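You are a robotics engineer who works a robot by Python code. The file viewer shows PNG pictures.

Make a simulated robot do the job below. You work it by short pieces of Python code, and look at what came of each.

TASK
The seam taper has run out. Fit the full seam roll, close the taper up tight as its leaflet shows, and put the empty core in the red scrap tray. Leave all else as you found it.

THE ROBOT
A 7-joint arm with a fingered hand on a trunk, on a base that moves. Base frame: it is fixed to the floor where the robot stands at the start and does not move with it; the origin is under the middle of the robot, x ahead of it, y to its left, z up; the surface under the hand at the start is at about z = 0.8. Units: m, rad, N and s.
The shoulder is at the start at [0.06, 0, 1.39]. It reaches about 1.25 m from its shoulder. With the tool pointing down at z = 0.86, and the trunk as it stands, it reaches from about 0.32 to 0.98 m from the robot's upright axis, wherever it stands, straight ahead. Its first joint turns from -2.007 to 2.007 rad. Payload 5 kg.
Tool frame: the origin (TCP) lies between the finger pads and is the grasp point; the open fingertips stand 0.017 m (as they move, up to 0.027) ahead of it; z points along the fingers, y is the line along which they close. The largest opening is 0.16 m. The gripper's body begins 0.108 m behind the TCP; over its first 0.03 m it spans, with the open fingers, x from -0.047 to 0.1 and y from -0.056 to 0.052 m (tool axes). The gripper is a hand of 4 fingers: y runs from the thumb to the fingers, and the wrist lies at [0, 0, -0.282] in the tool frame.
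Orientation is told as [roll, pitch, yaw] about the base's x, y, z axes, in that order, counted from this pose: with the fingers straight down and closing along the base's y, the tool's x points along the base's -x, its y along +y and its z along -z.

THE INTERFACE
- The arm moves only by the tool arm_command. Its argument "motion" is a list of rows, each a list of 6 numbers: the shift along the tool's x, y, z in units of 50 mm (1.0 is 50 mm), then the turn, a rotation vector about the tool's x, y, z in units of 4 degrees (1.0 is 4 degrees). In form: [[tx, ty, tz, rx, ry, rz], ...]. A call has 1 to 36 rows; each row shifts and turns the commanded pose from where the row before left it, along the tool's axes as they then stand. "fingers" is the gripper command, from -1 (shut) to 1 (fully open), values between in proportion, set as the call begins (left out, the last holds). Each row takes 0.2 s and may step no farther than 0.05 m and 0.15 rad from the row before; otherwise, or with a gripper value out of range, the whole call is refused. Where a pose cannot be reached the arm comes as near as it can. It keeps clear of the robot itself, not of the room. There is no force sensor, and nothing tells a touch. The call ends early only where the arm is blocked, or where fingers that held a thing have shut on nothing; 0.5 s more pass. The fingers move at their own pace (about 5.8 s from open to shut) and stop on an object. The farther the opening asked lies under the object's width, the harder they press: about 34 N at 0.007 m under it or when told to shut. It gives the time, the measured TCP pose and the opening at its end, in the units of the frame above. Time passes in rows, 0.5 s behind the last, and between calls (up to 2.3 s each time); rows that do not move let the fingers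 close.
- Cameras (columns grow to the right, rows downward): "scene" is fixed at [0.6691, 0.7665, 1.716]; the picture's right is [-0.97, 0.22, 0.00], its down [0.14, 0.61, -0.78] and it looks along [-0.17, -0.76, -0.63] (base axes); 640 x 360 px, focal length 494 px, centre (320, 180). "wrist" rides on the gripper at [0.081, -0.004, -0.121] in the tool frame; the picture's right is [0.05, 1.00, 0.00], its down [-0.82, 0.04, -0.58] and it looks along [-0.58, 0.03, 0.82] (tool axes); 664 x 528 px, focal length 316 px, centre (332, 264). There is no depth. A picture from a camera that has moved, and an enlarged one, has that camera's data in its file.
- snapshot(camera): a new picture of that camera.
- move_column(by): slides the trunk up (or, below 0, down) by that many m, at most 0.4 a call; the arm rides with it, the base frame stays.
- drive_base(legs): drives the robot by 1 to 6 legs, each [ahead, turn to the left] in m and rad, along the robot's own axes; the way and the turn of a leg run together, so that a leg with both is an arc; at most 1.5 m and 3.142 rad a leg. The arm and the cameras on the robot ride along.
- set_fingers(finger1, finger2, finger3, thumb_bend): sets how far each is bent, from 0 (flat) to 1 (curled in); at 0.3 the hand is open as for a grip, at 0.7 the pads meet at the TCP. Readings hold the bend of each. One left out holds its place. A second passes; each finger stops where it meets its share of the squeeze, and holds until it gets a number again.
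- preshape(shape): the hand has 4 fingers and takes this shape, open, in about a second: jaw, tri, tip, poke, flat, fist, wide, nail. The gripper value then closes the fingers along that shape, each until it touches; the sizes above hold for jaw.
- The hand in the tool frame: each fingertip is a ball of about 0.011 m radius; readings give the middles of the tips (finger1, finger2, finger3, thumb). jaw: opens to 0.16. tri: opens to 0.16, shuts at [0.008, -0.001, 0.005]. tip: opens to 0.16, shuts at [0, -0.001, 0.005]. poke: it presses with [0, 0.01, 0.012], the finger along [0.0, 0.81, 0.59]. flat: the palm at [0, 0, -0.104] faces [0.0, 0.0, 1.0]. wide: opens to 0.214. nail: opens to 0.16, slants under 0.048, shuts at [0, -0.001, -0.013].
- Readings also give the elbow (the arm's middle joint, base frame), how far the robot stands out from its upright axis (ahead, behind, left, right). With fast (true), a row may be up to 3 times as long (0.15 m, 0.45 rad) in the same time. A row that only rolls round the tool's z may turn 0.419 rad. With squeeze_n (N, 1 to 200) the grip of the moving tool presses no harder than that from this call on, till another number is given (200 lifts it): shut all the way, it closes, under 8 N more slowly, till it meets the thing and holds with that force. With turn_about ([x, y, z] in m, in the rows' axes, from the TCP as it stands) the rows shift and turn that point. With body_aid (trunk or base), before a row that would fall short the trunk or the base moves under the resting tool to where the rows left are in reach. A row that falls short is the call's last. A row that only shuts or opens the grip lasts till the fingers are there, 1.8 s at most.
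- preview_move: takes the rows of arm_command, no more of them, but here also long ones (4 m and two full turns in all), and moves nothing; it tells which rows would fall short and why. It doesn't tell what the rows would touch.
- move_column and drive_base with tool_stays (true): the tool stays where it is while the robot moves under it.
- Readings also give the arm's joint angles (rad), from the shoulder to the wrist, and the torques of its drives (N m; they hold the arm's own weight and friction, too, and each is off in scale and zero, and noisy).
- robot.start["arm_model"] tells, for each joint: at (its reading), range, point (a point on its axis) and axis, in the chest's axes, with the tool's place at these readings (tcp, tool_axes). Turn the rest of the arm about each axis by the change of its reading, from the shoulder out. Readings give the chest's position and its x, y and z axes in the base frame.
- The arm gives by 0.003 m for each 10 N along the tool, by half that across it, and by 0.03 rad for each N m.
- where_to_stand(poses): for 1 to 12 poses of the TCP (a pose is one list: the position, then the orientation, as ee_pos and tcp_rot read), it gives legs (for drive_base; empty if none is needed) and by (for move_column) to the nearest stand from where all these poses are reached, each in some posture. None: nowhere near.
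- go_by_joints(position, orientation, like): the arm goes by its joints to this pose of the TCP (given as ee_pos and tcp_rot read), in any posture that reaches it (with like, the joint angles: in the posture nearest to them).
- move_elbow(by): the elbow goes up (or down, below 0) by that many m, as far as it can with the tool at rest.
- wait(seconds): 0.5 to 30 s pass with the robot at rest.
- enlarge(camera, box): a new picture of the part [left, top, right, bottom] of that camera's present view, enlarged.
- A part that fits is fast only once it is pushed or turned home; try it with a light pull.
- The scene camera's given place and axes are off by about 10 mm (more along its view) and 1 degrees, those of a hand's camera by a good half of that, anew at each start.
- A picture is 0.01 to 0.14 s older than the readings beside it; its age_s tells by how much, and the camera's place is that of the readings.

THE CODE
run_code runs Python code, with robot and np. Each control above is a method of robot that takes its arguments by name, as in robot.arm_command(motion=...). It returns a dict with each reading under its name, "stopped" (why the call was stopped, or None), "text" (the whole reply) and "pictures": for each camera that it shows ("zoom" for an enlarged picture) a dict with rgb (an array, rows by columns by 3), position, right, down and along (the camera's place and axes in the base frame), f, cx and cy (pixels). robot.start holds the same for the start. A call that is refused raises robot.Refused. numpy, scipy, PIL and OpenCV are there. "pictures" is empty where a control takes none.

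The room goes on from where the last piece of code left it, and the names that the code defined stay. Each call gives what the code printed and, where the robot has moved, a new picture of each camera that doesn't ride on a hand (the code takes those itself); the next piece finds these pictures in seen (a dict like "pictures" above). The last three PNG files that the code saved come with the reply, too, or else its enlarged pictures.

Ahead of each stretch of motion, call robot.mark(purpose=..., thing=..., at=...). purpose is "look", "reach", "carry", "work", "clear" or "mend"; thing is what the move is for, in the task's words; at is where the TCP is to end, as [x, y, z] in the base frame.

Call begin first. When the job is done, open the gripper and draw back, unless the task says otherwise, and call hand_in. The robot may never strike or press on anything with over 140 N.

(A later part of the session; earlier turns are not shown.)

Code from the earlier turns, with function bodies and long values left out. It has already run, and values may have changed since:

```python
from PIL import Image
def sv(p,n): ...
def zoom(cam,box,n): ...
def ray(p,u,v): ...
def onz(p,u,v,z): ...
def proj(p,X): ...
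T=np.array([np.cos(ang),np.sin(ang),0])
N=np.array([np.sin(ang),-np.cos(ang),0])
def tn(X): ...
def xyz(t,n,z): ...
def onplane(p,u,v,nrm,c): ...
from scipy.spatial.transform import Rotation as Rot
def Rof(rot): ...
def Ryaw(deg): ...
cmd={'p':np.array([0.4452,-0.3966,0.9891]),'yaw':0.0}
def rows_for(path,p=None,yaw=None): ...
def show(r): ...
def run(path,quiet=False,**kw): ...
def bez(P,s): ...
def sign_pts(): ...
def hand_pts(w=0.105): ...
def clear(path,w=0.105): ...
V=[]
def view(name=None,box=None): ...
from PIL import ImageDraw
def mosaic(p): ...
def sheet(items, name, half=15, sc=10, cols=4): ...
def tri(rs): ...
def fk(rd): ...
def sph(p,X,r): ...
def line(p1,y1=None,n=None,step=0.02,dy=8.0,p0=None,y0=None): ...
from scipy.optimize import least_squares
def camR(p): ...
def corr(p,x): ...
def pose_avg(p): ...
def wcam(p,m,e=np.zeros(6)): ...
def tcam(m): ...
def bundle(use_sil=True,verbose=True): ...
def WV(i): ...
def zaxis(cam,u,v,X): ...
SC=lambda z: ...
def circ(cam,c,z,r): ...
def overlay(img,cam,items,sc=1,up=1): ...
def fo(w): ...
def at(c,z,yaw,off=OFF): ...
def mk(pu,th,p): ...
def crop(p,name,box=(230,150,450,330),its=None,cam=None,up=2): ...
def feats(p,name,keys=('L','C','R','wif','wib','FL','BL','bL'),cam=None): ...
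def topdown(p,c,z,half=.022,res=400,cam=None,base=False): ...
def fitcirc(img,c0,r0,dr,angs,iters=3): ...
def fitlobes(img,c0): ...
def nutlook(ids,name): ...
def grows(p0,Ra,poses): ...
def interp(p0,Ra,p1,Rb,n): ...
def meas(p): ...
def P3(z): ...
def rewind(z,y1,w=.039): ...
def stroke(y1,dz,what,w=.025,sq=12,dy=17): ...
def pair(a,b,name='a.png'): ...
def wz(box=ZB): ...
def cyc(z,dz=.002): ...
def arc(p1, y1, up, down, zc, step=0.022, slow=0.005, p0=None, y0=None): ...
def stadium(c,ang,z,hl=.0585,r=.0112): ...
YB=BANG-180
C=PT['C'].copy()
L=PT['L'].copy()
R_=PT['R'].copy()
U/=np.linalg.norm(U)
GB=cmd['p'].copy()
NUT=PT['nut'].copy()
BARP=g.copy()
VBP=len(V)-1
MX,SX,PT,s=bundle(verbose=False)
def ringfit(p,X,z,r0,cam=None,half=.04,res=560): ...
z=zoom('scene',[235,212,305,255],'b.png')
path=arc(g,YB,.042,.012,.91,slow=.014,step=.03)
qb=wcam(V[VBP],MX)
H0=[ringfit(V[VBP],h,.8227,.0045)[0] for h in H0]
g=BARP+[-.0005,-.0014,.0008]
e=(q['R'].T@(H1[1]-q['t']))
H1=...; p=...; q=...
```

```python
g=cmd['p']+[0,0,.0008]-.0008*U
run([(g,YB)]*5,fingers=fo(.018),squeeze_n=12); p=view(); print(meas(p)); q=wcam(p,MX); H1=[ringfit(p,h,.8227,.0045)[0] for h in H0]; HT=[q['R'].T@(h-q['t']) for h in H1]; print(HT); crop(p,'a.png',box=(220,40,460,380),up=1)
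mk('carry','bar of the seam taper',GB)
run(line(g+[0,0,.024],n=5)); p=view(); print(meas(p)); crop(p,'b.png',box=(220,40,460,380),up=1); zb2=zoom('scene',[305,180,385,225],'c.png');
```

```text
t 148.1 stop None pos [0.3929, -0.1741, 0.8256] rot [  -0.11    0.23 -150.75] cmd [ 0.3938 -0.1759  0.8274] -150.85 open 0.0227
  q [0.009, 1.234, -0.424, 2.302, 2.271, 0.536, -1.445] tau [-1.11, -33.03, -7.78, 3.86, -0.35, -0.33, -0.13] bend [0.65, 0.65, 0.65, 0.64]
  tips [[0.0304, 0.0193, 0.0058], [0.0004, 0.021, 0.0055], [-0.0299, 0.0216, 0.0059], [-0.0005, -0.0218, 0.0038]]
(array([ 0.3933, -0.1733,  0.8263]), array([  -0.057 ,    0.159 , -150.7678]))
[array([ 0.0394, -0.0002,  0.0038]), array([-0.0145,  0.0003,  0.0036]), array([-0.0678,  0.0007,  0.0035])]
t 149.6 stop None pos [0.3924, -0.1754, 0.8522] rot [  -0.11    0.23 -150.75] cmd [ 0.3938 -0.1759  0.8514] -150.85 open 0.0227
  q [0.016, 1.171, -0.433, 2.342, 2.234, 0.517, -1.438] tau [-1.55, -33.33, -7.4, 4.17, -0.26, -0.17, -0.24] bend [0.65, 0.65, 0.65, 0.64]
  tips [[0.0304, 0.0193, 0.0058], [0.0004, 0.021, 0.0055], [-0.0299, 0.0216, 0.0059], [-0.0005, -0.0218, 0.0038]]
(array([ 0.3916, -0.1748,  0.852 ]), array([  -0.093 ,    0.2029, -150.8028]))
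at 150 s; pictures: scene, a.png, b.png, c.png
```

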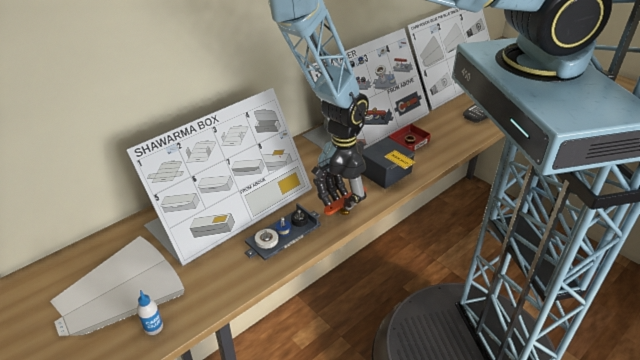

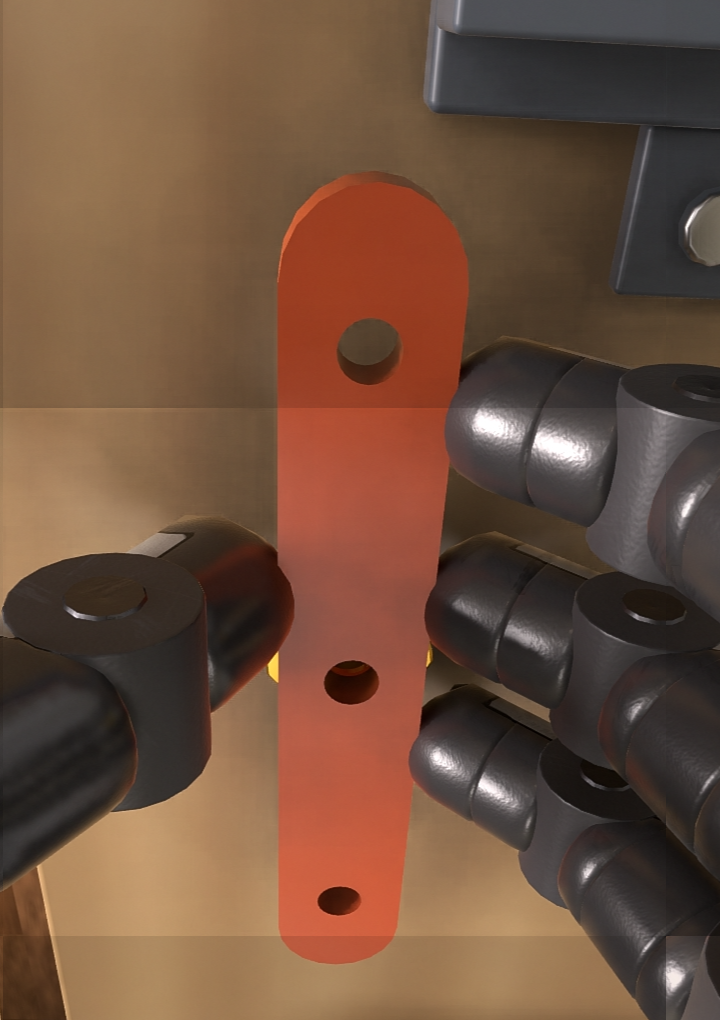

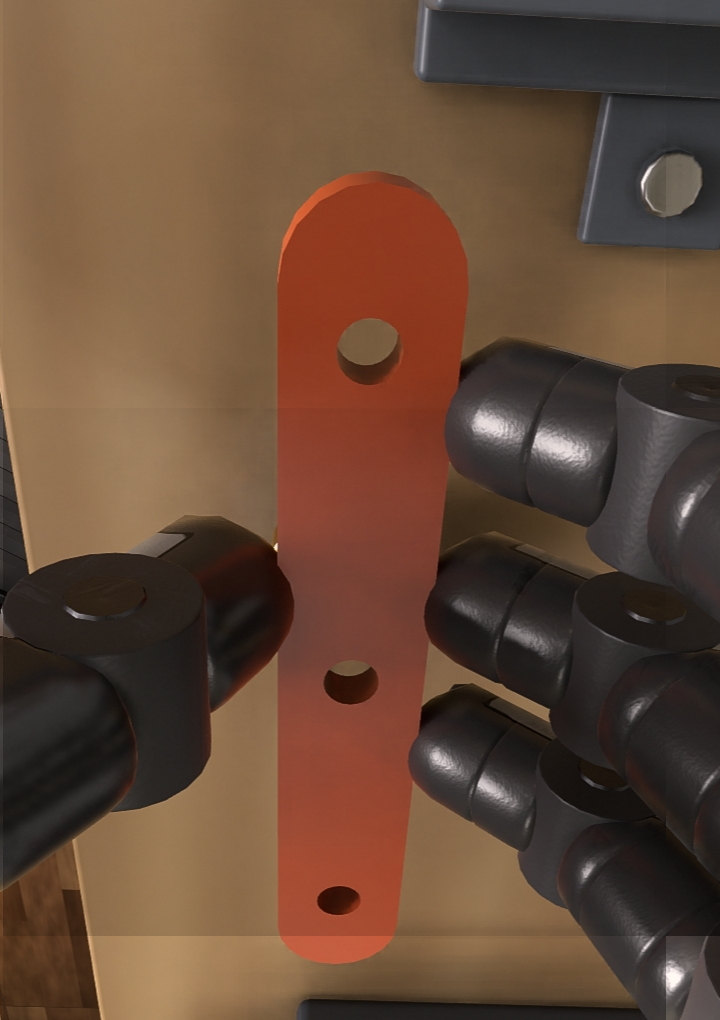

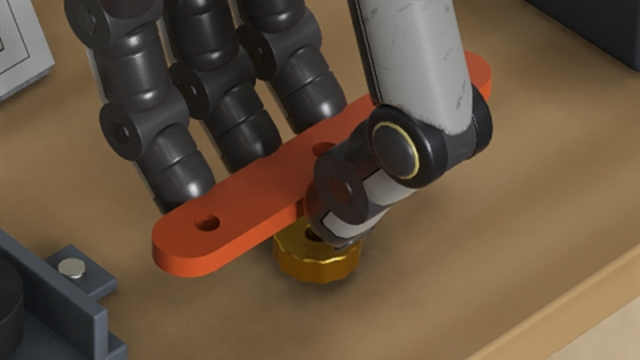

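```python
tc=tcam(MX)
def bar_in_hand(uvs):
    uvs=np.array(uvs)/3+[220,40]
    def pts(v): 
        d=np.array([np.cos(v[3])*np.cos(v[4]),np.sin(v[3])*np.cos(v[4]),np.sin(v[4])]); return v[:3]+np.array([.054,0,-.054])[:,None]*d
    f=least_squares(lambda v:np.r_[((proj(tc,pts(v))-uvs)/.25).ravel(),v[4]/.01],[-.0145,0,.0036,0,0],x_scale=.001); return f.x[:3],np.degrees(f.x[3:]),f.fun.round(1)
print(bar_in_hand([(368.5,356),(349,684),(335.5,903)]))
bo,ba,_=bar_in_hand([(370,351),(351,682.5),(339,900.5)]); print(bo,ba,_)
YI=np.degrees(np.arctan2(U[1],U[0]))-180+ba[0]; print(YI)
g=at(C,.8700,YI,bo*[1,1,0])+[.0003,-.0012,0]
path=arc(g,YI+.1,.018,.010,.905,slow=.006,step=.022)
print([tn(q).round(3).tolist() for q,y in path],len(path))
run(path); p=view(); print(meas(p))
feats(p,'b.png',keys=('wof','wob','BL','FL'))
crop(p,'a.png',box=(220,20,460,380),up=1,its=[(L,.8268,.028),(C,.8557,.003)]); zb3=zoom('scene',[245,190,325,235],'c.png');
```

```text
(array([-0.0153, -0.0001,  0.0044]), array([-0.2184,  0.0864]), array([ 0.1, -0. , -0.3,  0.1,  0.2, -0.1,  0.2]))
[-0.0142  0.0002  0.0035] [-0.5029 -0.4866] [-0.1  0.2  0.3 -0.5 -0.2  0.4 -0.8]
-151.43963697231237
[[0.256, 0.347, 0.856], [0.256, 0.347, 0.86], [0.256, 0.347, 0.865], [0.256, 0.347, 0.869], [0.26, 0.348, 0.878], [0.269, 0.351, 0.884], [0.284, 0.355, 0.89], [0.304, 0.361, 0.894], [0.328, 0.367, 0.897], [0.353, 0.374, 0.898], [0.377, 0.381, 0.897], [0.397, 0.387, 0.895], [0.413, 0.391, 0.891], [0.423, 0.394, 0.887], [0.428, 0.396, 0.88], [0.428, 0.396, 0.875], [0.428, 0.396, 0.87]] 17
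t 153.3 stop None pos [0.5675, -0.1325, 0.869] rot [   0.06    0.34 -151.32] cmd [ 0.5677 -0.1335  0.87  ] -151.34 open 0.023
  q [0.433, 1.049, 0.201, 2.046, 1.859, -0.176, -1.129] tau [-1.22, -38.4, 2.9, -1.66, -0.23, -0.19, -0.35] bend [0.65, 0.65, 0.65, 0.64]
  tips [[0.0304, 0.0193, 0.0058], [-0.0002, 0.0198, 0.0067], [-0.0303, 0.021, 0.0049], [-0.0005, -0.0218, 0.0038]]
(array([ 0.5672, -0.131 ,  0.8697]), array([   0.073 ,    0.3536, -151.3178]))
[('wof', 275.0, 329.0), ('wob', 388.0, 331.0), ('BL', 432.0, 45.0), ('FL', 258.0, 37.0)]
at 153 s; pictures: scene, b.png, a.png, c.png
```

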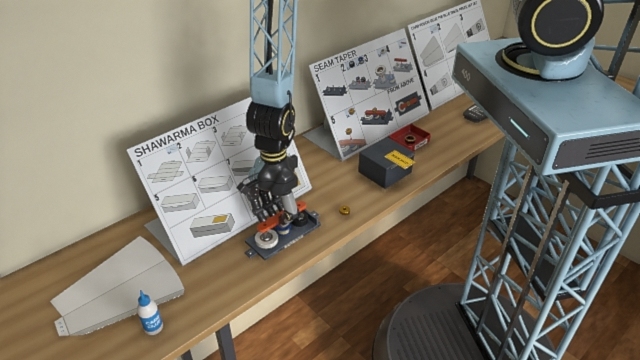

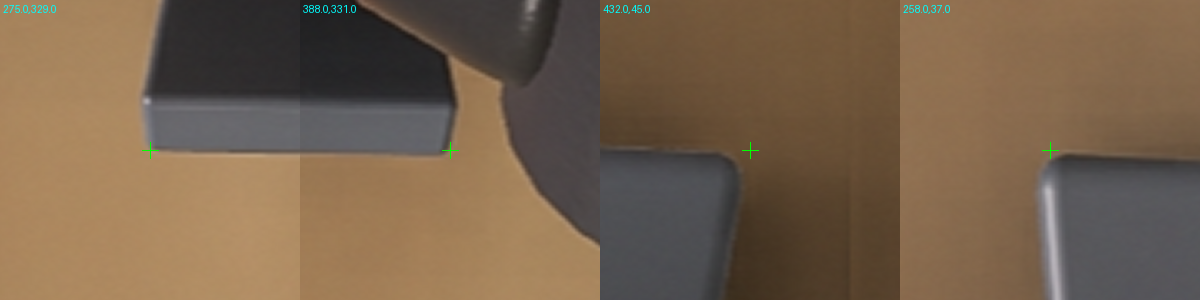

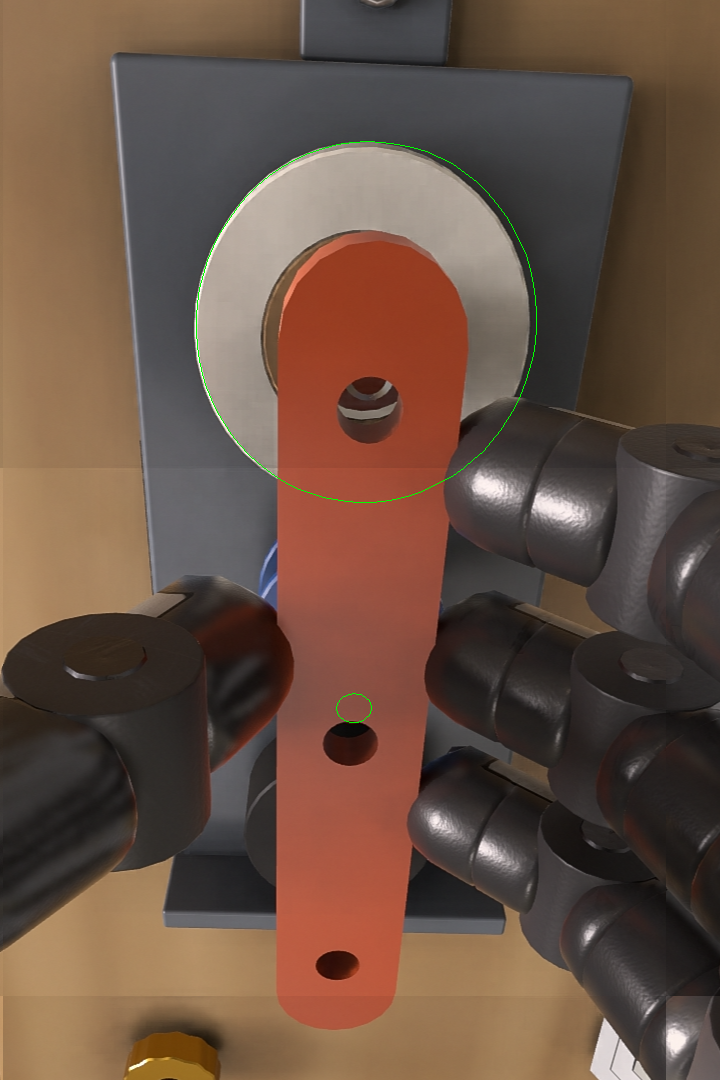

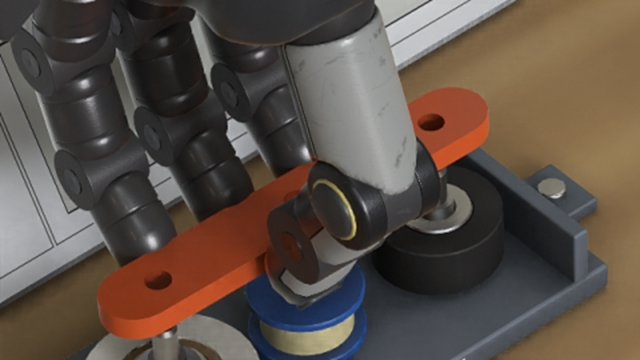

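```python
def locate(p,obs,extra=None):
    def res(e):
        q=wcam(p,MX,e); return np.concatenate([e[:3]/.0008,e[3:]/.0015]+[(proj(q,PT[k])-uv)/(.2 if k in 'LCR' else .4) for k,uv in obs.items()])
    f=least_squares(res,np.zeros(6),x_scale=.001); print('res',f.fun.round(1)); return wcam(p,MX,f.x)
q=locate(p,{'wof':(274.8,329.1),'wif':(274.0,323.8),'wob':(387.6,331.6),'wib':(388.8,326.0),'BL':(431.2,45.6),'FL':(256.9,37.6)})
bo,ba,_=bar_in_hand([(370,349.5),(350.5,683.5),(337.5,905)]); print(bo,ba,_)
d=np.array([np.cos(np.radians(ba[0])),np.sin(np.radians(ba[0])),np.sin(np.radians(ba[1]))])
for k,sg,uv,wuv in (('L',1,(158,280),(370,349.5)),('C',0,None,None),('R',-1,(431,122),(337.5,905))):
    h=q['t']+q['R']@(bo+sg*.054*d); print(k,tn(h-PT[k]),h)
    if uv: X,e=tri([ray(q,220+wuv[0]/3,40+wuv[1]/3),ray(SC(zb3),*uv)]); print('   tri',tn(X-PT[k]),e)
print(q['t'])
```

```text
res [ 0.3 -0.2  0.  -0.1  0.1  0.2  0.4 -0.   0.5  0.3 -0.4 -0.5 -0.5  1.
 -0.3 -0.6  0.4  0.2]
[-0.0139  0.      0.0027] [-0.3593  0.0442] [ 0.  -0.  -0.   0.   0.  -0.   0.1]
L [ 0.0009 -0.0006  0.0204] [ 0.6026 -0.1121  0.8672]
   tri [ 0.001  -0.0007  0.0211] [0.0, 0.0]
C [ 0.0008 -0.0006  0.0113] [ 0.5554 -0.1383  0.867 ]
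R [ 0.0007 -0.0006  0.02  ] [ 0.5082 -0.1645  0.8667]
   tri [ 0.0009 -0.0006  0.0204] [0.0002, 0.0002]
[ 0.5676 -0.1316  0.8697]
at 153 s; pictures: none, as the robot has not moved
```

```python
g=cmd['p']-.00085*T+.0006*N-[0,0,.003]
run(line(g,n=2)); p=view(); print(meas(p))
feats(p,'b.png',keys=('wof','wob','BL','FL'))
zoom('wrist',[297,235,377,299],'a.png'); zb3=zoom('scene',[245,190,325,235],'c.png');
```

```text
t 154.0 stop None pos [0.5669, -0.1329, 0.868] rot [   0.17    0.34 -151.38] cmd [ 0.5673 -0.1344  0.867 ] -151.34 open 0.023
  q [0.424, 1.052, 0.188, 2.044, 1.85, -0.166, -1.119] tau [-1.0, -38.98, 3.34, -2.29, -0.26, -0.11, 0.05] bend [0.65, 0.65, 0.65, 0.64]
  tips [[0.0304, 0.0193, 0.0058], [-0.0002, 0.0198, 0.0067], [-0.0303, 0.021, 0.0049], [-0.0005, -0.0218, 0.0038]]
(array([ 0.5665, -0.132 ,  0.8673]), array([   0.1636,    0.3722, -151.3007]))
[('wof', 274.0, 331.0), ('wob', 388.0, 333.0), ('BL', 432.0, 42.0), ('FL', 255.0, 34.0)]
at 154 s; pictures: scene, b.png, a.png, c.png
```

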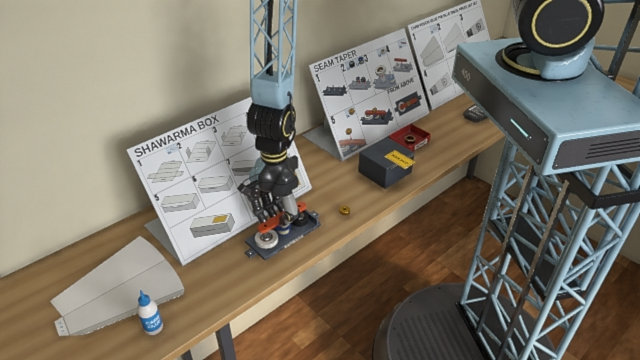

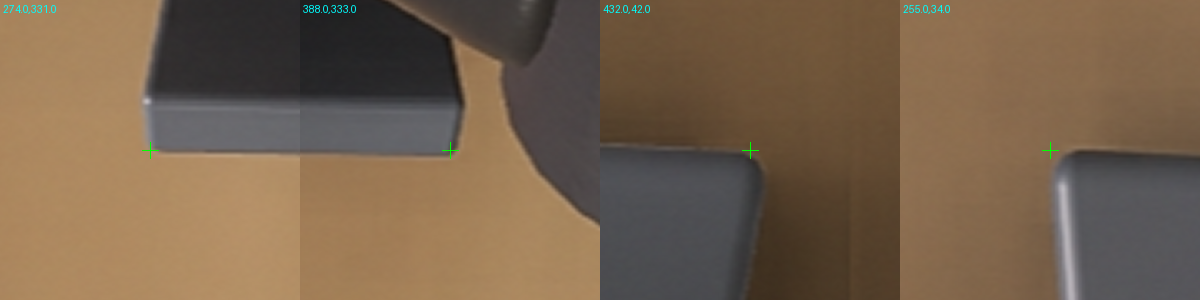

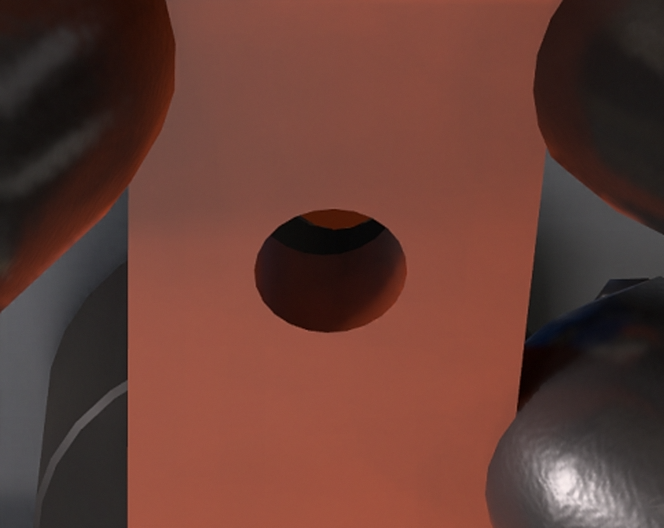

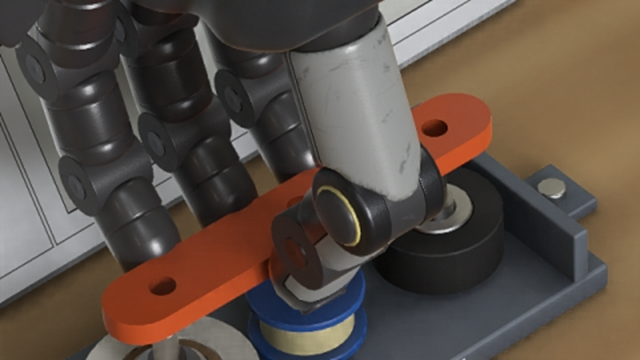

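```python
g=cmd['p']+.0002*N-[0,0,.0095]
run(line(g,n=4)); p=view(); print(meas(p))
crop(p,'a.png',box=(220,40,460,380),up=1); zoom('wrist',[303,125,383,189],'b.png'); zb3=zoom('scene',[245,190,325,235],'c.png')
overlay(zb3['rgb'],SC(zb3),[(L,meas(p)[0][2]-.0025,.0044),(R_,meas(p)[0][2]-.0028,.0044)],up=2).save('c.png')
```

```text
t 155.1 stop None pos [0.5663, -0.1332, 0.8577] rot [   0.17    0.34 -151.38] cmd [ 0.5674 -0.1346  0.8575] -151.34 open 0.0231
  q [0.403, 1.068, 0.162, 2.037, 1.833, -0.143, -1.093] tau [-1.23, -36.56, 1.63, -1.69, -0.23, -0.63, -0.17] bend [0.65, 0.65, 0.65, 0.64]
  tips [[0.0304, 0.0193, 0.0058], [-0.0002, 0.0198, 0.0067], [-0.0303, 0.021, 0.0049], [-0.0005, -0.0218, 0.0038]]
(array([ 0.5652, -0.1323,  0.8577]), array([   0.1481,    0.3758, -151.3655]))
at 155 s; pictures: scene, a.png, b.png, c.png
```

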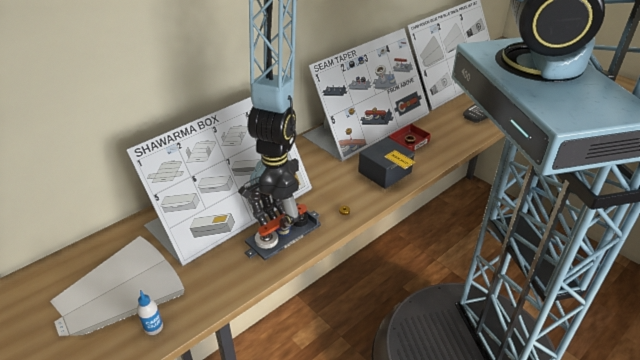

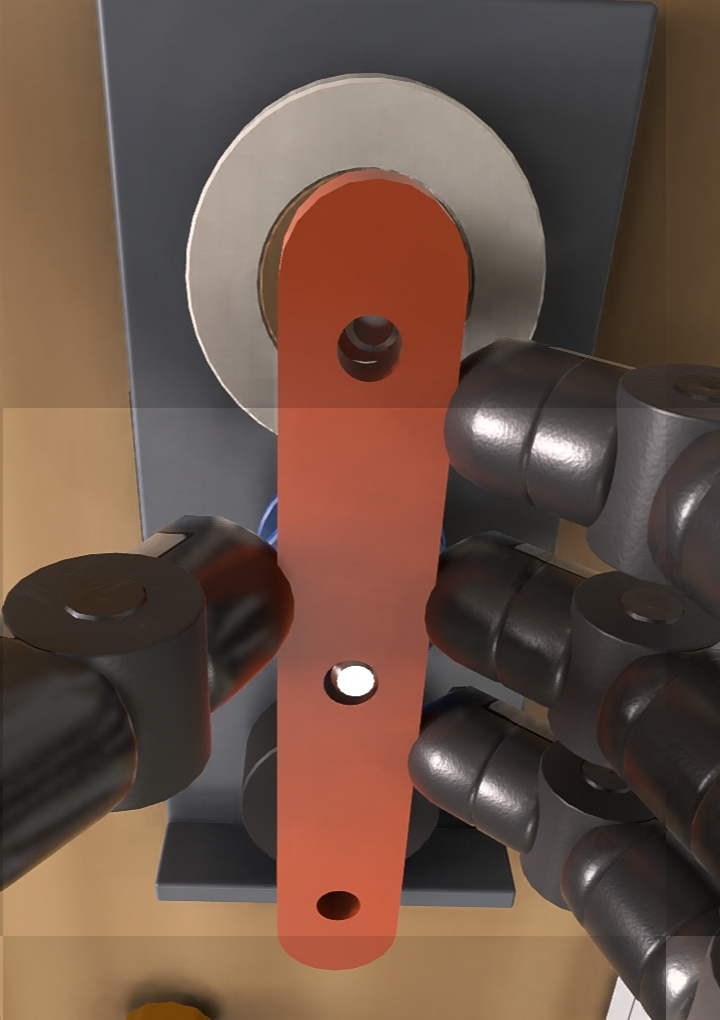

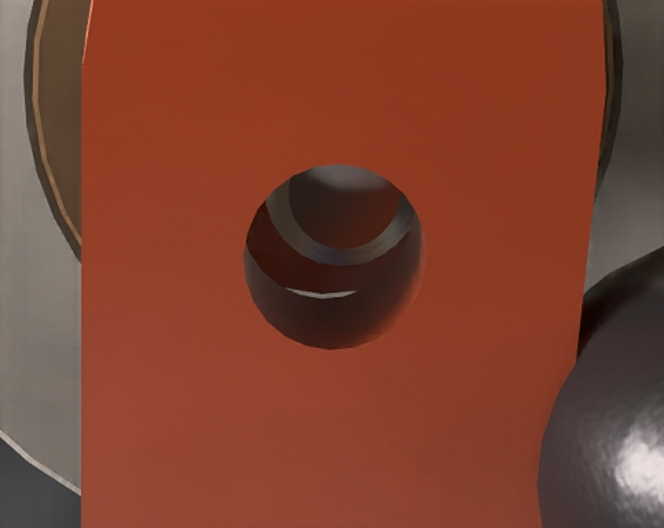

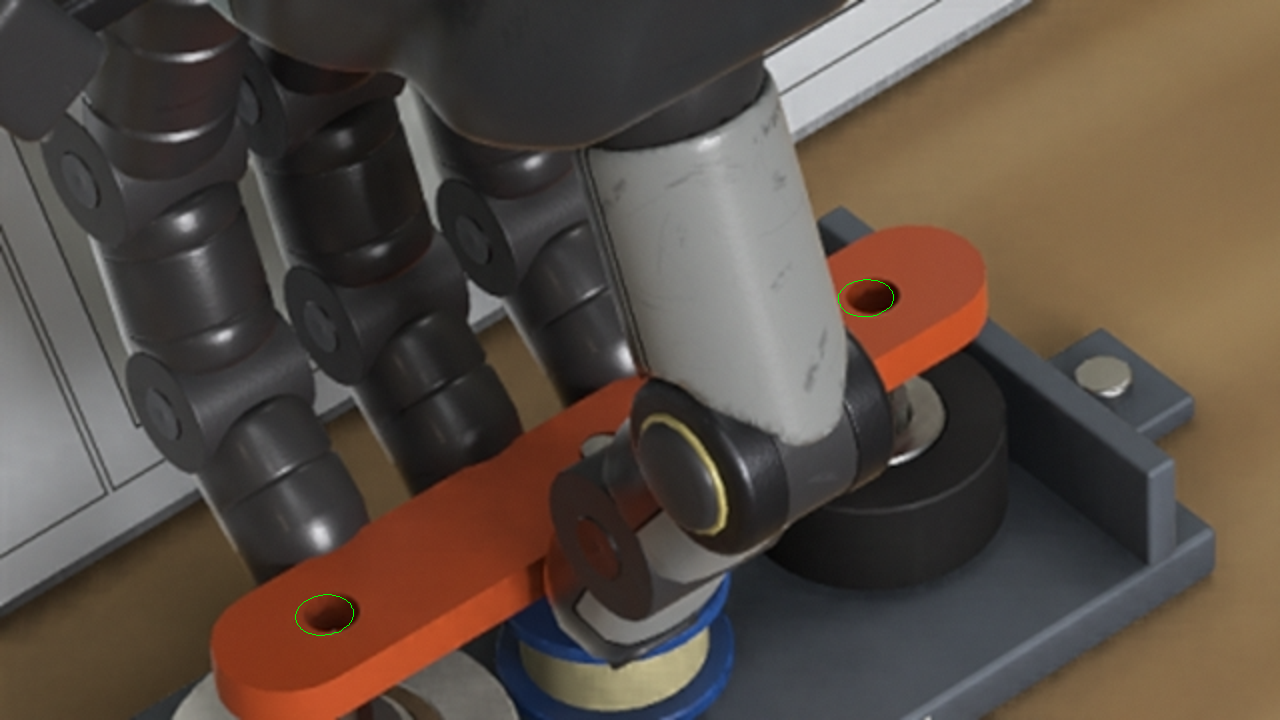

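```python
a=cmd['p']+.0006*T+.0005*N-[0,0,.0005]; g=a.copy(); g[2]=.8455
mk('carry','bar of the seam taper',g)
run([(a,cmd['yaw'])]+line(g,n=5,p0=a)); p=view(); print(meas(p))
crop(p,'a.png',box=(220,40,460,380),up=1); zb3=zoom('scene',[245,195,325,240],'c.png')
im=overlay(zb3['rgb'],SC(zb3),[],up=2); ImageDraw.Draw(im).line([tuple(x) for x in proj(SC(zb3),stadium(C,29.06,.8422,.062,.012))*2],fill=(0,255,255)); im.save('c.png')
```

```text
t 156.8 stop None pos [0.5673, -0.1328, 0.8452] rot [   0.17    0.34 -151.38] cmd [ 0.5681 -0.1347  0.8455] -151.34 open 0.0231
  q [0.38, 1.091, 0.138, 2.019, 1.822, -0.122, -1.075] tau [-1.42, -37.5, 0.63, -3.65, -0.33, -0.09, -0.08] bend [0.65, 0.65, 0.65, 0.64]
  tips [[0.0304, 0.0193, 0.0058], [-0.0002, 0.0198, 0.0067], [-0.0293, 0.0201, 0.0049], [-0.0005, -0.0218, 0.0038]]
(array([ 0.5666, -0.1323,  0.8455]), array([   0.1212,    0.3873, -151.3298]))
at 157 s; pictures: scene, a.png, c.png
```

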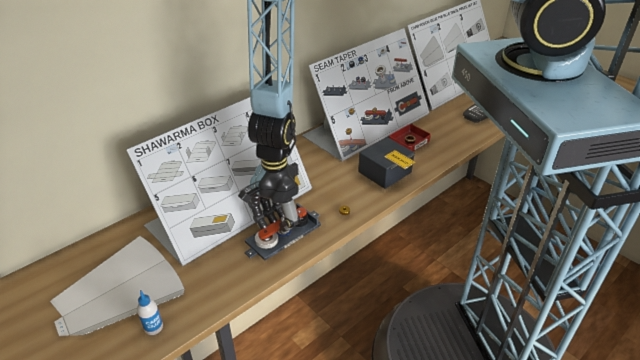

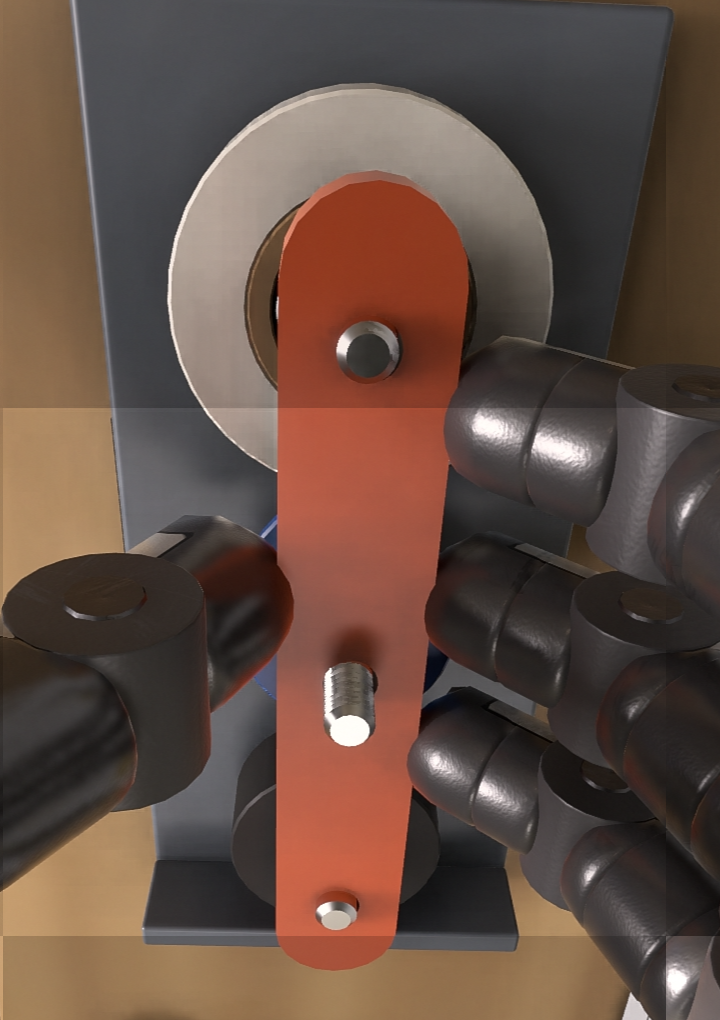

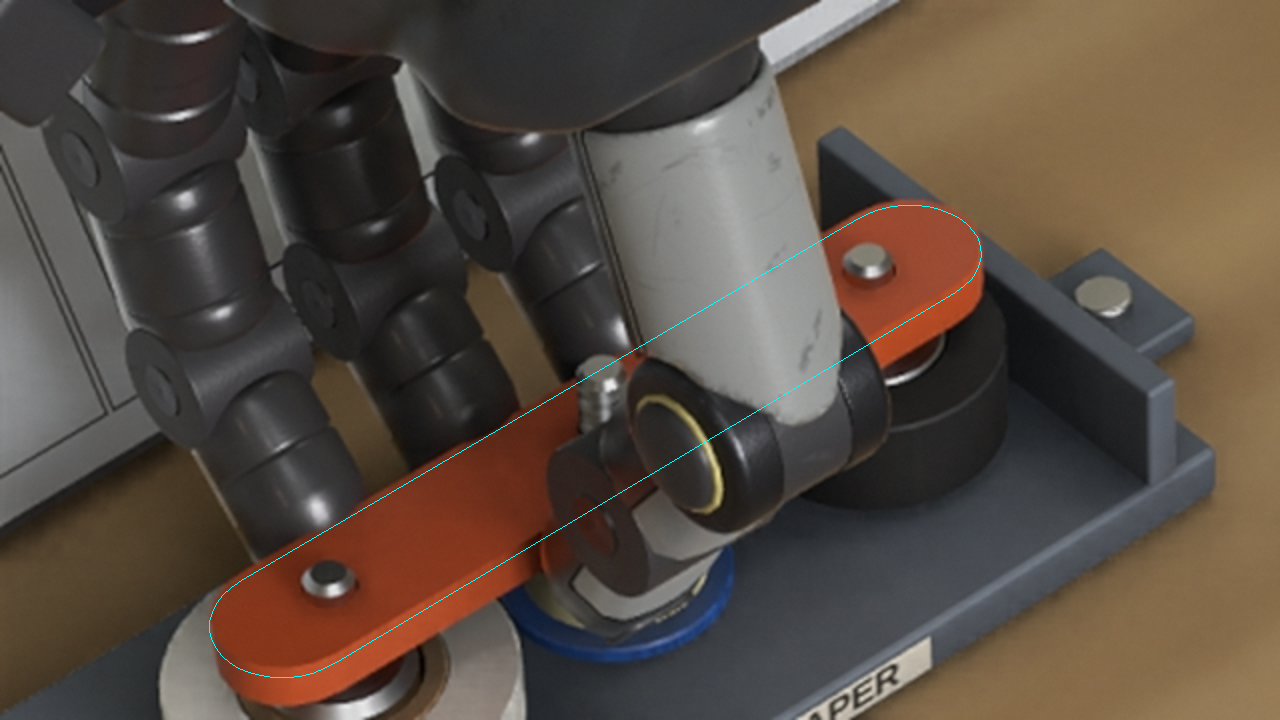

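```python
mk('clear','bar of the seam taper',cmd['p']+[0,0,.035])
run([(cmd['p'],cmd['yaw']),(cmd['p']+[0,0,.001],cmd['yaw'])],fingers=fo(.044))
znut3=zoom('scene',[326,200,362,221],'b.png')
YN=-85.
g=at(NUT,.840,YN,np.array([0,-.0003,0]))+[0,-.001,0]
path=arc(g,YN,.033,.012,.91,slow=.012,step=.028)
print([tn(q).round(3).tolist() for q,y in path],len(path)); print(robot.preview_move(motion=rows_for(path))['text'])
mk('reach','nut of the seam taper',[NUT[0],NUT[1],.8205])
run(path); p=view(); print(meas(p)); q=wcam(p,MX); X,r=ringfit(p,NUT,.8147,.0048); print(X,r,q['R'].T@(X-q['t']))
crop(p,'a.png',its=[(NUT,.8147,.015)],up=1); z=zoom('scene',[245,195,325,250],'c.png')
im=overlay(z['rgb'],SC(z),[],up=2); ImageDraw.Draw(im).line([tuple(x) for x in proj(SC(z),stadium(C,29.06,.8422,.062,.012))*2],fill=(0,255,255)); im.save('c.png')
```

```text
t 158.5 stop None pos [0.5658, -0.1323, 0.8462] rot [   0.17    0.34 -151.38] cmd [ 0.5681 -0.1347  0.8465] -151.34 open 0.0442
  q [0.379, 1.087, 0.136, 2.023, 1.822, -0.12, -1.072] tau [-0.99, -36.78, 1.19, -3.72, -0.16, -0.23, -0.02] bend [0.59, 0.59, 0.59, 0.59]
  tips [[0.0301, 0.0317, 0.0062], [0.0, 0.0313, 0.0057], [-0.0297, 0.032, 0.0055], [-0.0002, -0.0341, 0.0045]]
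[[0.428, 0.397, 0.858], [0.428, 0.397, 0.868], [0.428, 0.397, 0.88], [0.422, 0.395, 0.888], [0.408, 0.392, 0.894], [0.387, 0.386, 0.898], [0.361, 0.378, 0.9], [0.33, 0.37, 0.898], [0.299, 0.362, 0.894], [0.274, 0.355, 0.886], [0.255, 0.35, 0.875], [0.246, 0.347, 0.863], [0.243, 0.346, 0.852], [0.243, 0.346, 0.846], [0.243, 0.346, 0.84]] 15
every row is in reach
fingertips at the last pose, as now bent (base frame): [[0.411, -0.147, 0.834], [0.413, -0.177, 0.834], [0.416, -0.207, 0.834], [0.348, -0.183, 0.836]]
t 162.1 stop None pos [0.3823, -0.1812, 0.838] rot [  0.17   0.06 -85.03] cmd [ 0.3823 -0.1815  0.84  ] -85.0 open 0.0442
  q [0.777, 1.141, 0.241, 2.337, 0.599, -0.389, -1.328] tau [-1.06, -31.75, 2.72, 4.32, -0.1, -0.11, -0.17] bend [0.59, 0.59, 0.59, 0.59]
  tips [[0.0301, 0.0317, 0.0062], [0.0006, 0.0326, 0.0059], [-0.0297, 0.032, 0.0055], [-0.0002, -0.0341, 0.0045]]
(array([ 0.3811, -0.1808,  0.839 ]), array([  0.1925,   0.0567, -85.0084]))
[ 0.3818 -0.1806  0.8147] 0.004835382465329327 [0.0001 0.0005 0.0244]
at 162 s; pictures: scene, b.png, a.png, c.png
```

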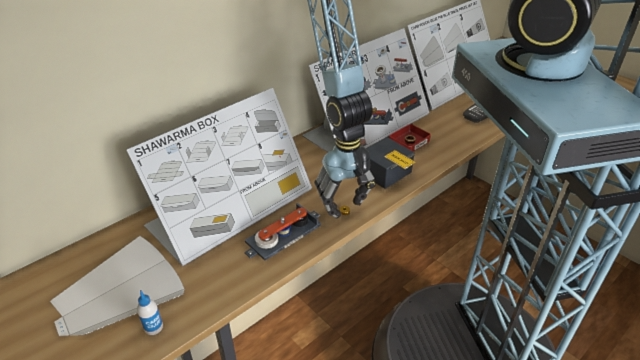

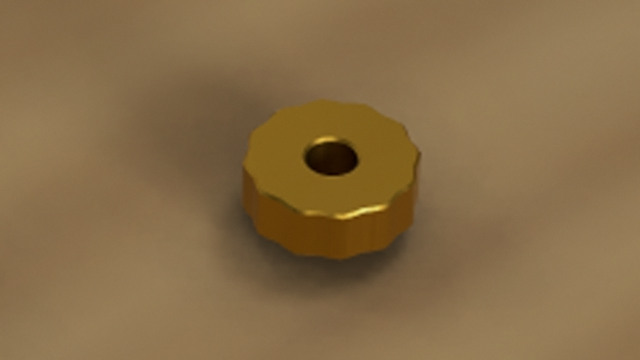

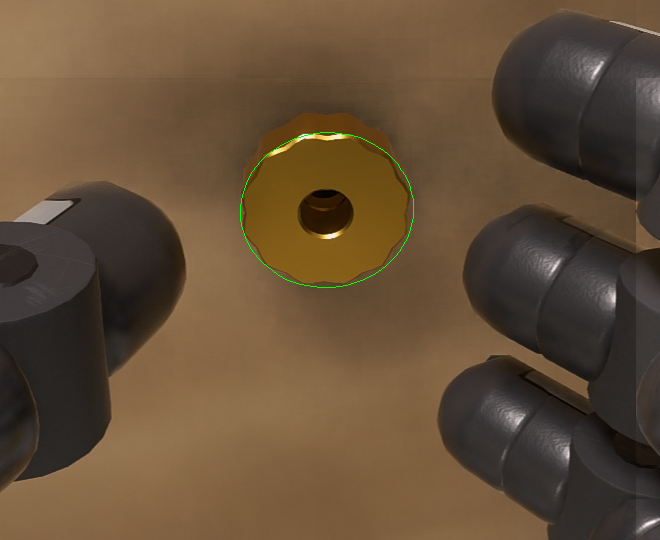

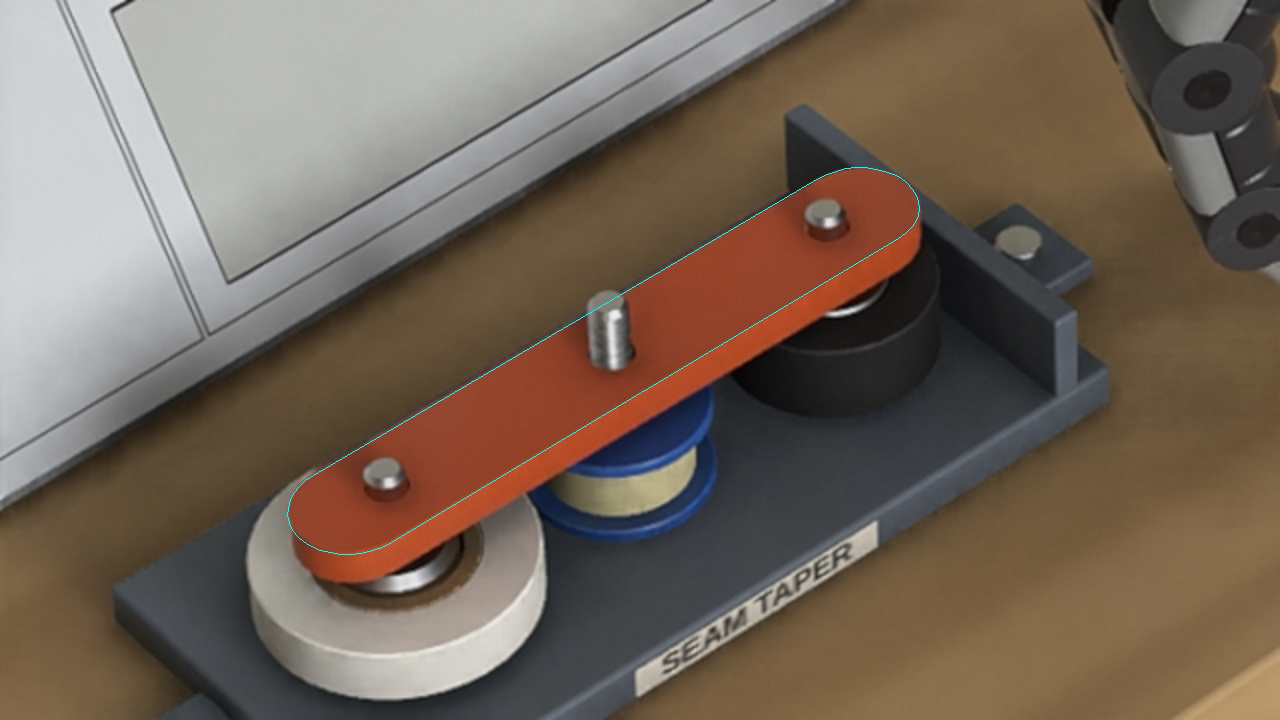

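```python
g=cmd['p']+[.0006,0,0]; g[2]=.8215
run(line(g,n=4),fingers=fo(.038)); p=view(); print(meas(p)); q=wcam(p,MX); X,r=ringfit(p,NUT,.8147,.0048); e=q['R'].T@(X-q['t']); print(X,r,e); a=wz()
if abs(e[0])<.001 and abs(e[1])<.0015 and .0048<e[2]<.0068:
    run([(g,YN)]*4,fingers=fo(.024),squeeze_n=12); p=view(); print(meas(p)); q=wcam(p,MX); X,r=ringfit(p,NUT,.8147,.0048); e=q['R'].T@(X-q['t']); print(X,r,e)
pair(a,wz()); zoom('scene',[320,195,368,222],'b.png');
```

```text
t 163.3 stop None pos [0.3822, -0.1816, 0.8215] rot [  0.06   0.06 -85.08] cmd [ 0.3829 -0.1815  0.8215] -85.0 open 0.0367
  q [0.78, 1.18, 0.237, 2.311, 0.583, -0.401, -1.321] tau [-0.22, -33.76, 2.96, 3.37, -0.3, -0.11, -0.04] bend [0.6, 0.61, 0.61, 0.61]
  tips [[0.0307, 0.0306, 0.0064], [-0.0004, 0.0293, 0.0058], [-0.0298, 0.0285, 0.0058], [0.0004, -0.031, 0.0043]]
(array([ 0.3812, -0.1821,  0.8217]), array([  0.1194,   0.0852, -85.1179]))
[ 0.3812 -0.1802  0.8147] 0.004810138853020435 [ 0.0017 -0.0001  0.0068]
at 163 s; pictures: scene, a.png, b.png
```

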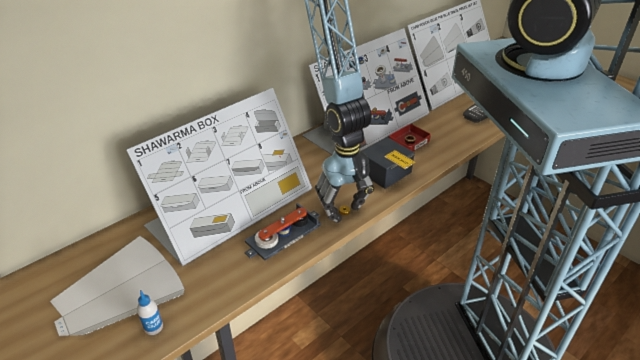

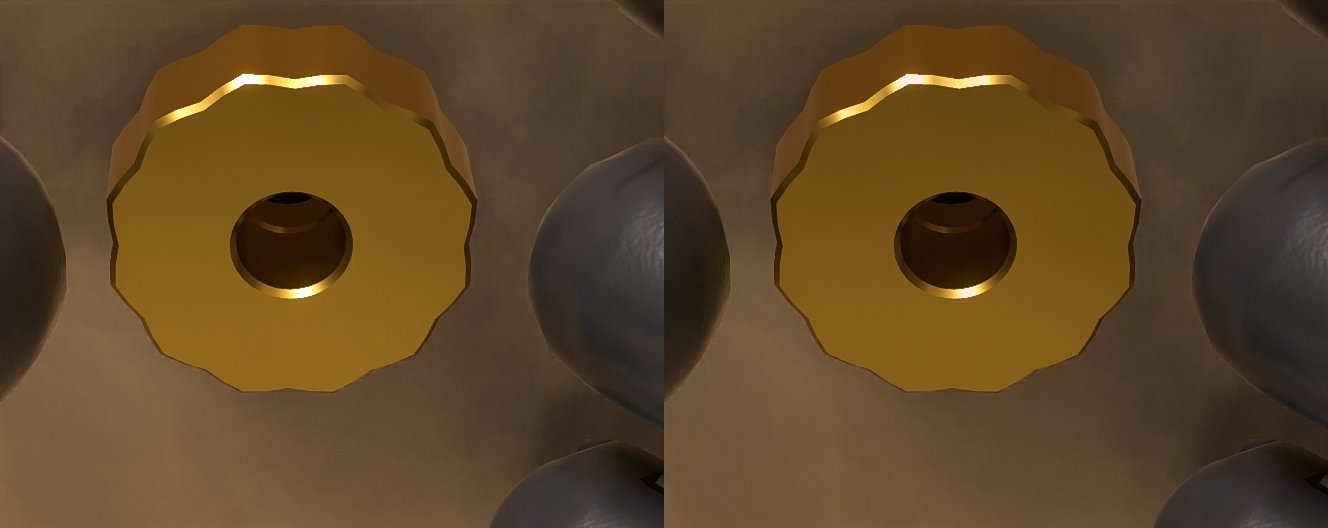

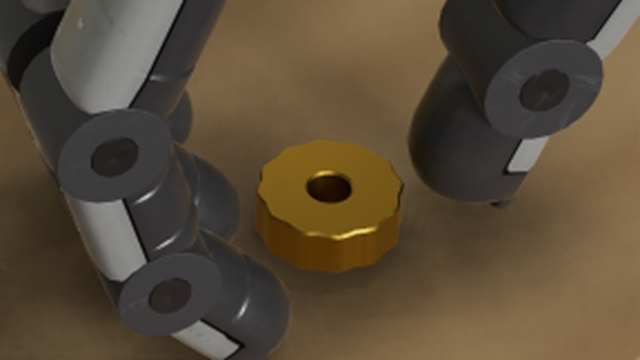

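```python
g=cmd['p']+Ryaw(YN)@[.0018,0,.0012]
run([(g,YN)],quiet=True); p=view(); print(meas(p)); q=wcam(p,MX); X,r=ringfit(p,NUT,.8147,.0048); e=q['R'].T@(X-q['t']); print(X,r,e); a=wz()
if abs(e[0])<.001 and abs(e[1])<.0015 and .0042<e[2]<.0068:
    run([(g,YN)]*4,fingers=fo(.024),squeeze_n=12); p=view(); print(meas(p)); q=wcam(p,MX); X,r=ringfit(p,NUT,.8147,.0048); e=q['R'].T@(X-q['t']); print(X,r,e)
pair(a,wz()); zoom('scene',[320,195,368,222],'b.png');
```

```text
(array([ 0.3809, -0.1782,  0.8206]), array([  0.1928,   0.0983, -85.0601]))
[ 0.3817 -0.18    0.8147] 0.004846290929671769 [-0.0018  0.0004  0.0058]
at 164 s; pictures: scene, a.png, b.png
```

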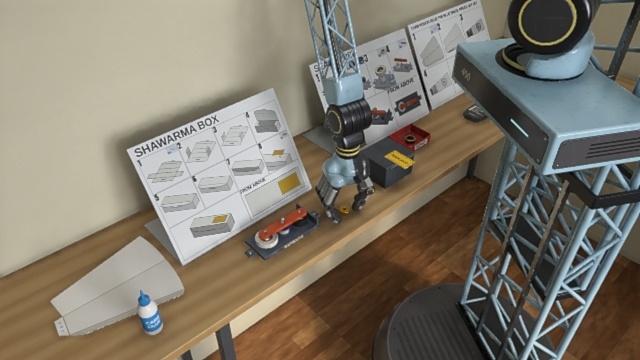

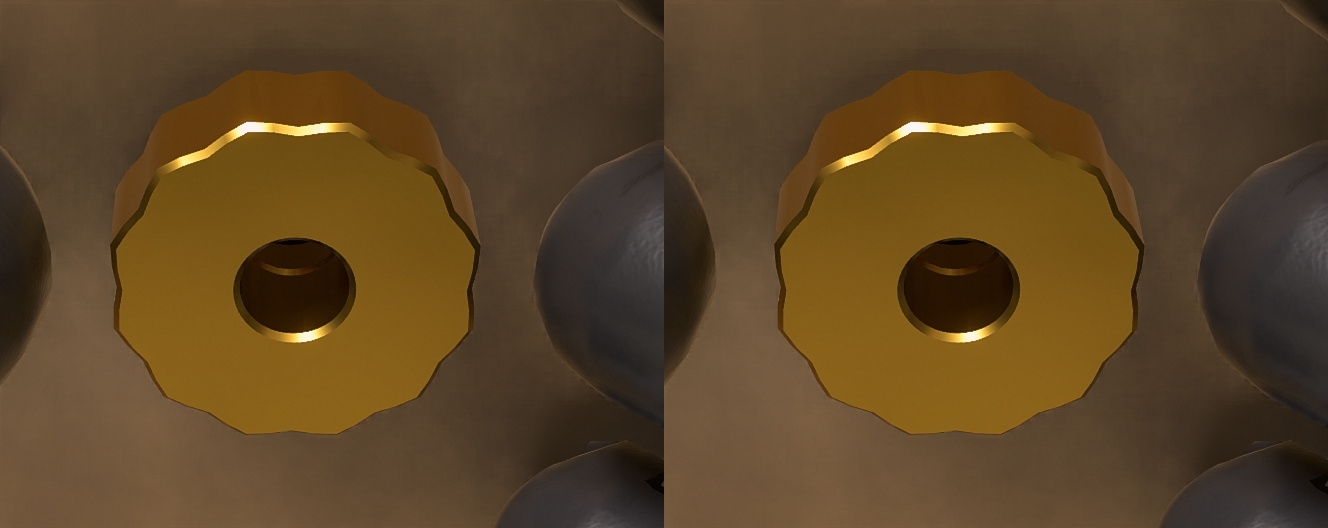

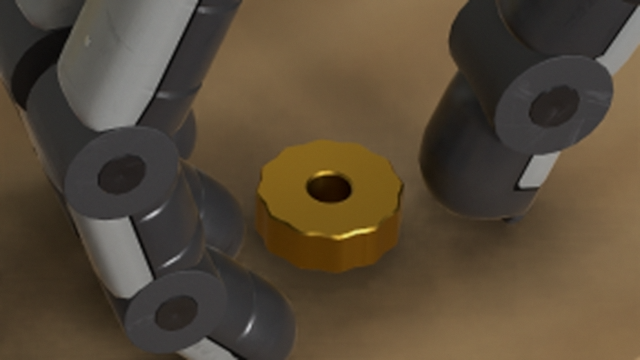

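```python
g=cmd['p']+Ryaw(YN)@[-.0008,0,0]
run([(g,YN)]*5,fingers=fo(.024),squeeze_n=12); p=view(); print(meas(p)); q=wcam(p,MX); X,r=ringfit(p,NUT,.8147,.0048); e=q['R'].T@(X-q['t']); print(X,r,e)
a=wz(); sv(a,'a.png'); zoom('scene',[320,195,368,222],'b.png');
```

```text
t 165.7 stop None pos [0.383, -0.1799, 0.8214] rot [  0.17   0.06 -85.08] cmd [ 0.3828 -0.1805  0.8203] -85.0 open 0.0233
  q [0.778, 1.187, 0.241, 2.311, 0.579, -0.408, -1.318] tau [0.59, -32.75, 2.43, 3.52, -0.29, -0.31, 0.01] bend [0.66, 0.62, 0.65, 0.64]
  tips [[0.0299, 0.018, 0.0037], [0.0007, 0.0249, 0.0076], [-0.0299, 0.0201, 0.006], [-0.0006, -0.0218, 0.0027]]
(array([ 0.3819, -0.1796,  0.8207]), array([  0.24  ,   0.1082, -85.0184]))
[ 0.3808 -0.1813  0.8147] 0.004700781212512836 [-0.0015 -0.0014  0.0059]
at 166 s; pictures: scene, a.png, b.png
```

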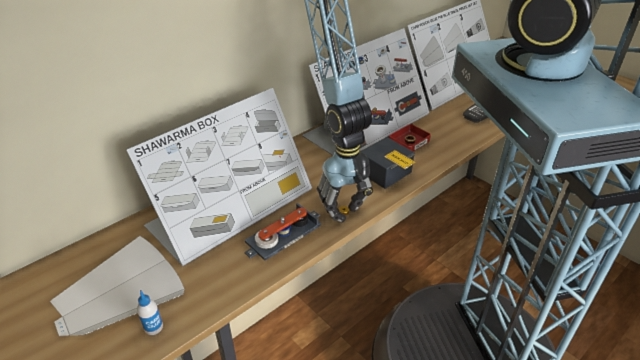

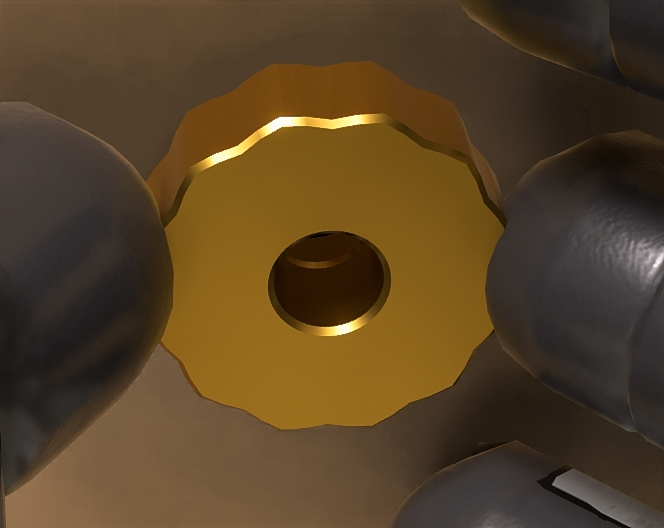

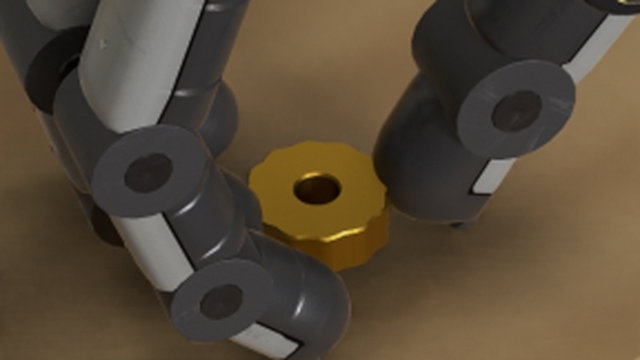

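```python
mk('carry','nut of the seam taper',[C[0],C[1],.868])
run(line(cmd['p']+[0,0,.016],n=4)); p=view(); print(meas(p)); a=wz(); b=zoom('scene',[326,195,362,216],'b.png')
def ztool(z):
    t=dict(tcam(MX)); t.update(f=z['f'],cx=z['cx'],cy=z['cy']); return t
def nut_overlay(z,c,tilt,name,up=2):
    cam=ztool(z); Rn=Rot.from_rotvec(np.radians([tilt[0],tilt[1],0])).as_matrix(); th=np.linspace(0,2*np.pi,80)
    im=Image.fromarray(np.clip((z['rgb']/255.)**.7*255,0,255).astype(np.uint8)); im=im.resize((im.width*up,im.height*up),Image.BICUBIC); d=ImageDraw.Draw(im)
    for r,h in [(.0048,0),(.00425,.0094),(.0048,.010),(.0148,.0005),(.0148,.0095)]:
        d.line([tuple(x) for x in proj(cam,c+np.stack([r*np.cos(th),r*np.sin(th),h+0*th],1)@Rn.T)*up],fill=(0,255,0))
    im.save(name)
im=Image.fromarray(np.clip((a['rgb']/255.)**.7*255,0,255).astype(np.uint8)).resize((1328,1056),Image.BICUBIC); im.save('a.png'); print(a['f'],a['cx'],a['cy'])
```

```text
t 167.0 stop None pos [0.3817, -0.1793, 0.8357] rot [  0.17   0.06 -85.08] cmd [ 0.3828 -0.1805  0.8363] -85.0 open 0.0239
  q [0.778, 1.148, 0.246, 2.334, 0.604, -0.394, -1.332] tau [0.11, -33.52, 2.91, 3.94, -0.23, -0.18, -0.23] bend [0.66, 0.63, 0.65, 0.64]
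  tips [[0.0298, 0.0198, 0.0058], [0.0001, 0.0249, 0.0063], [-0.0301, 0.0211, 0.0063], [0.0001, -0.0235, 0.0033]]
(array([ 0.3819, -0.1795,  0.836 ]), array([  0.2034,   0.0807, -85.069 ]))
1896.5 254.0 414.0
at 167 s; pictures: scene, b.png, a.png
```

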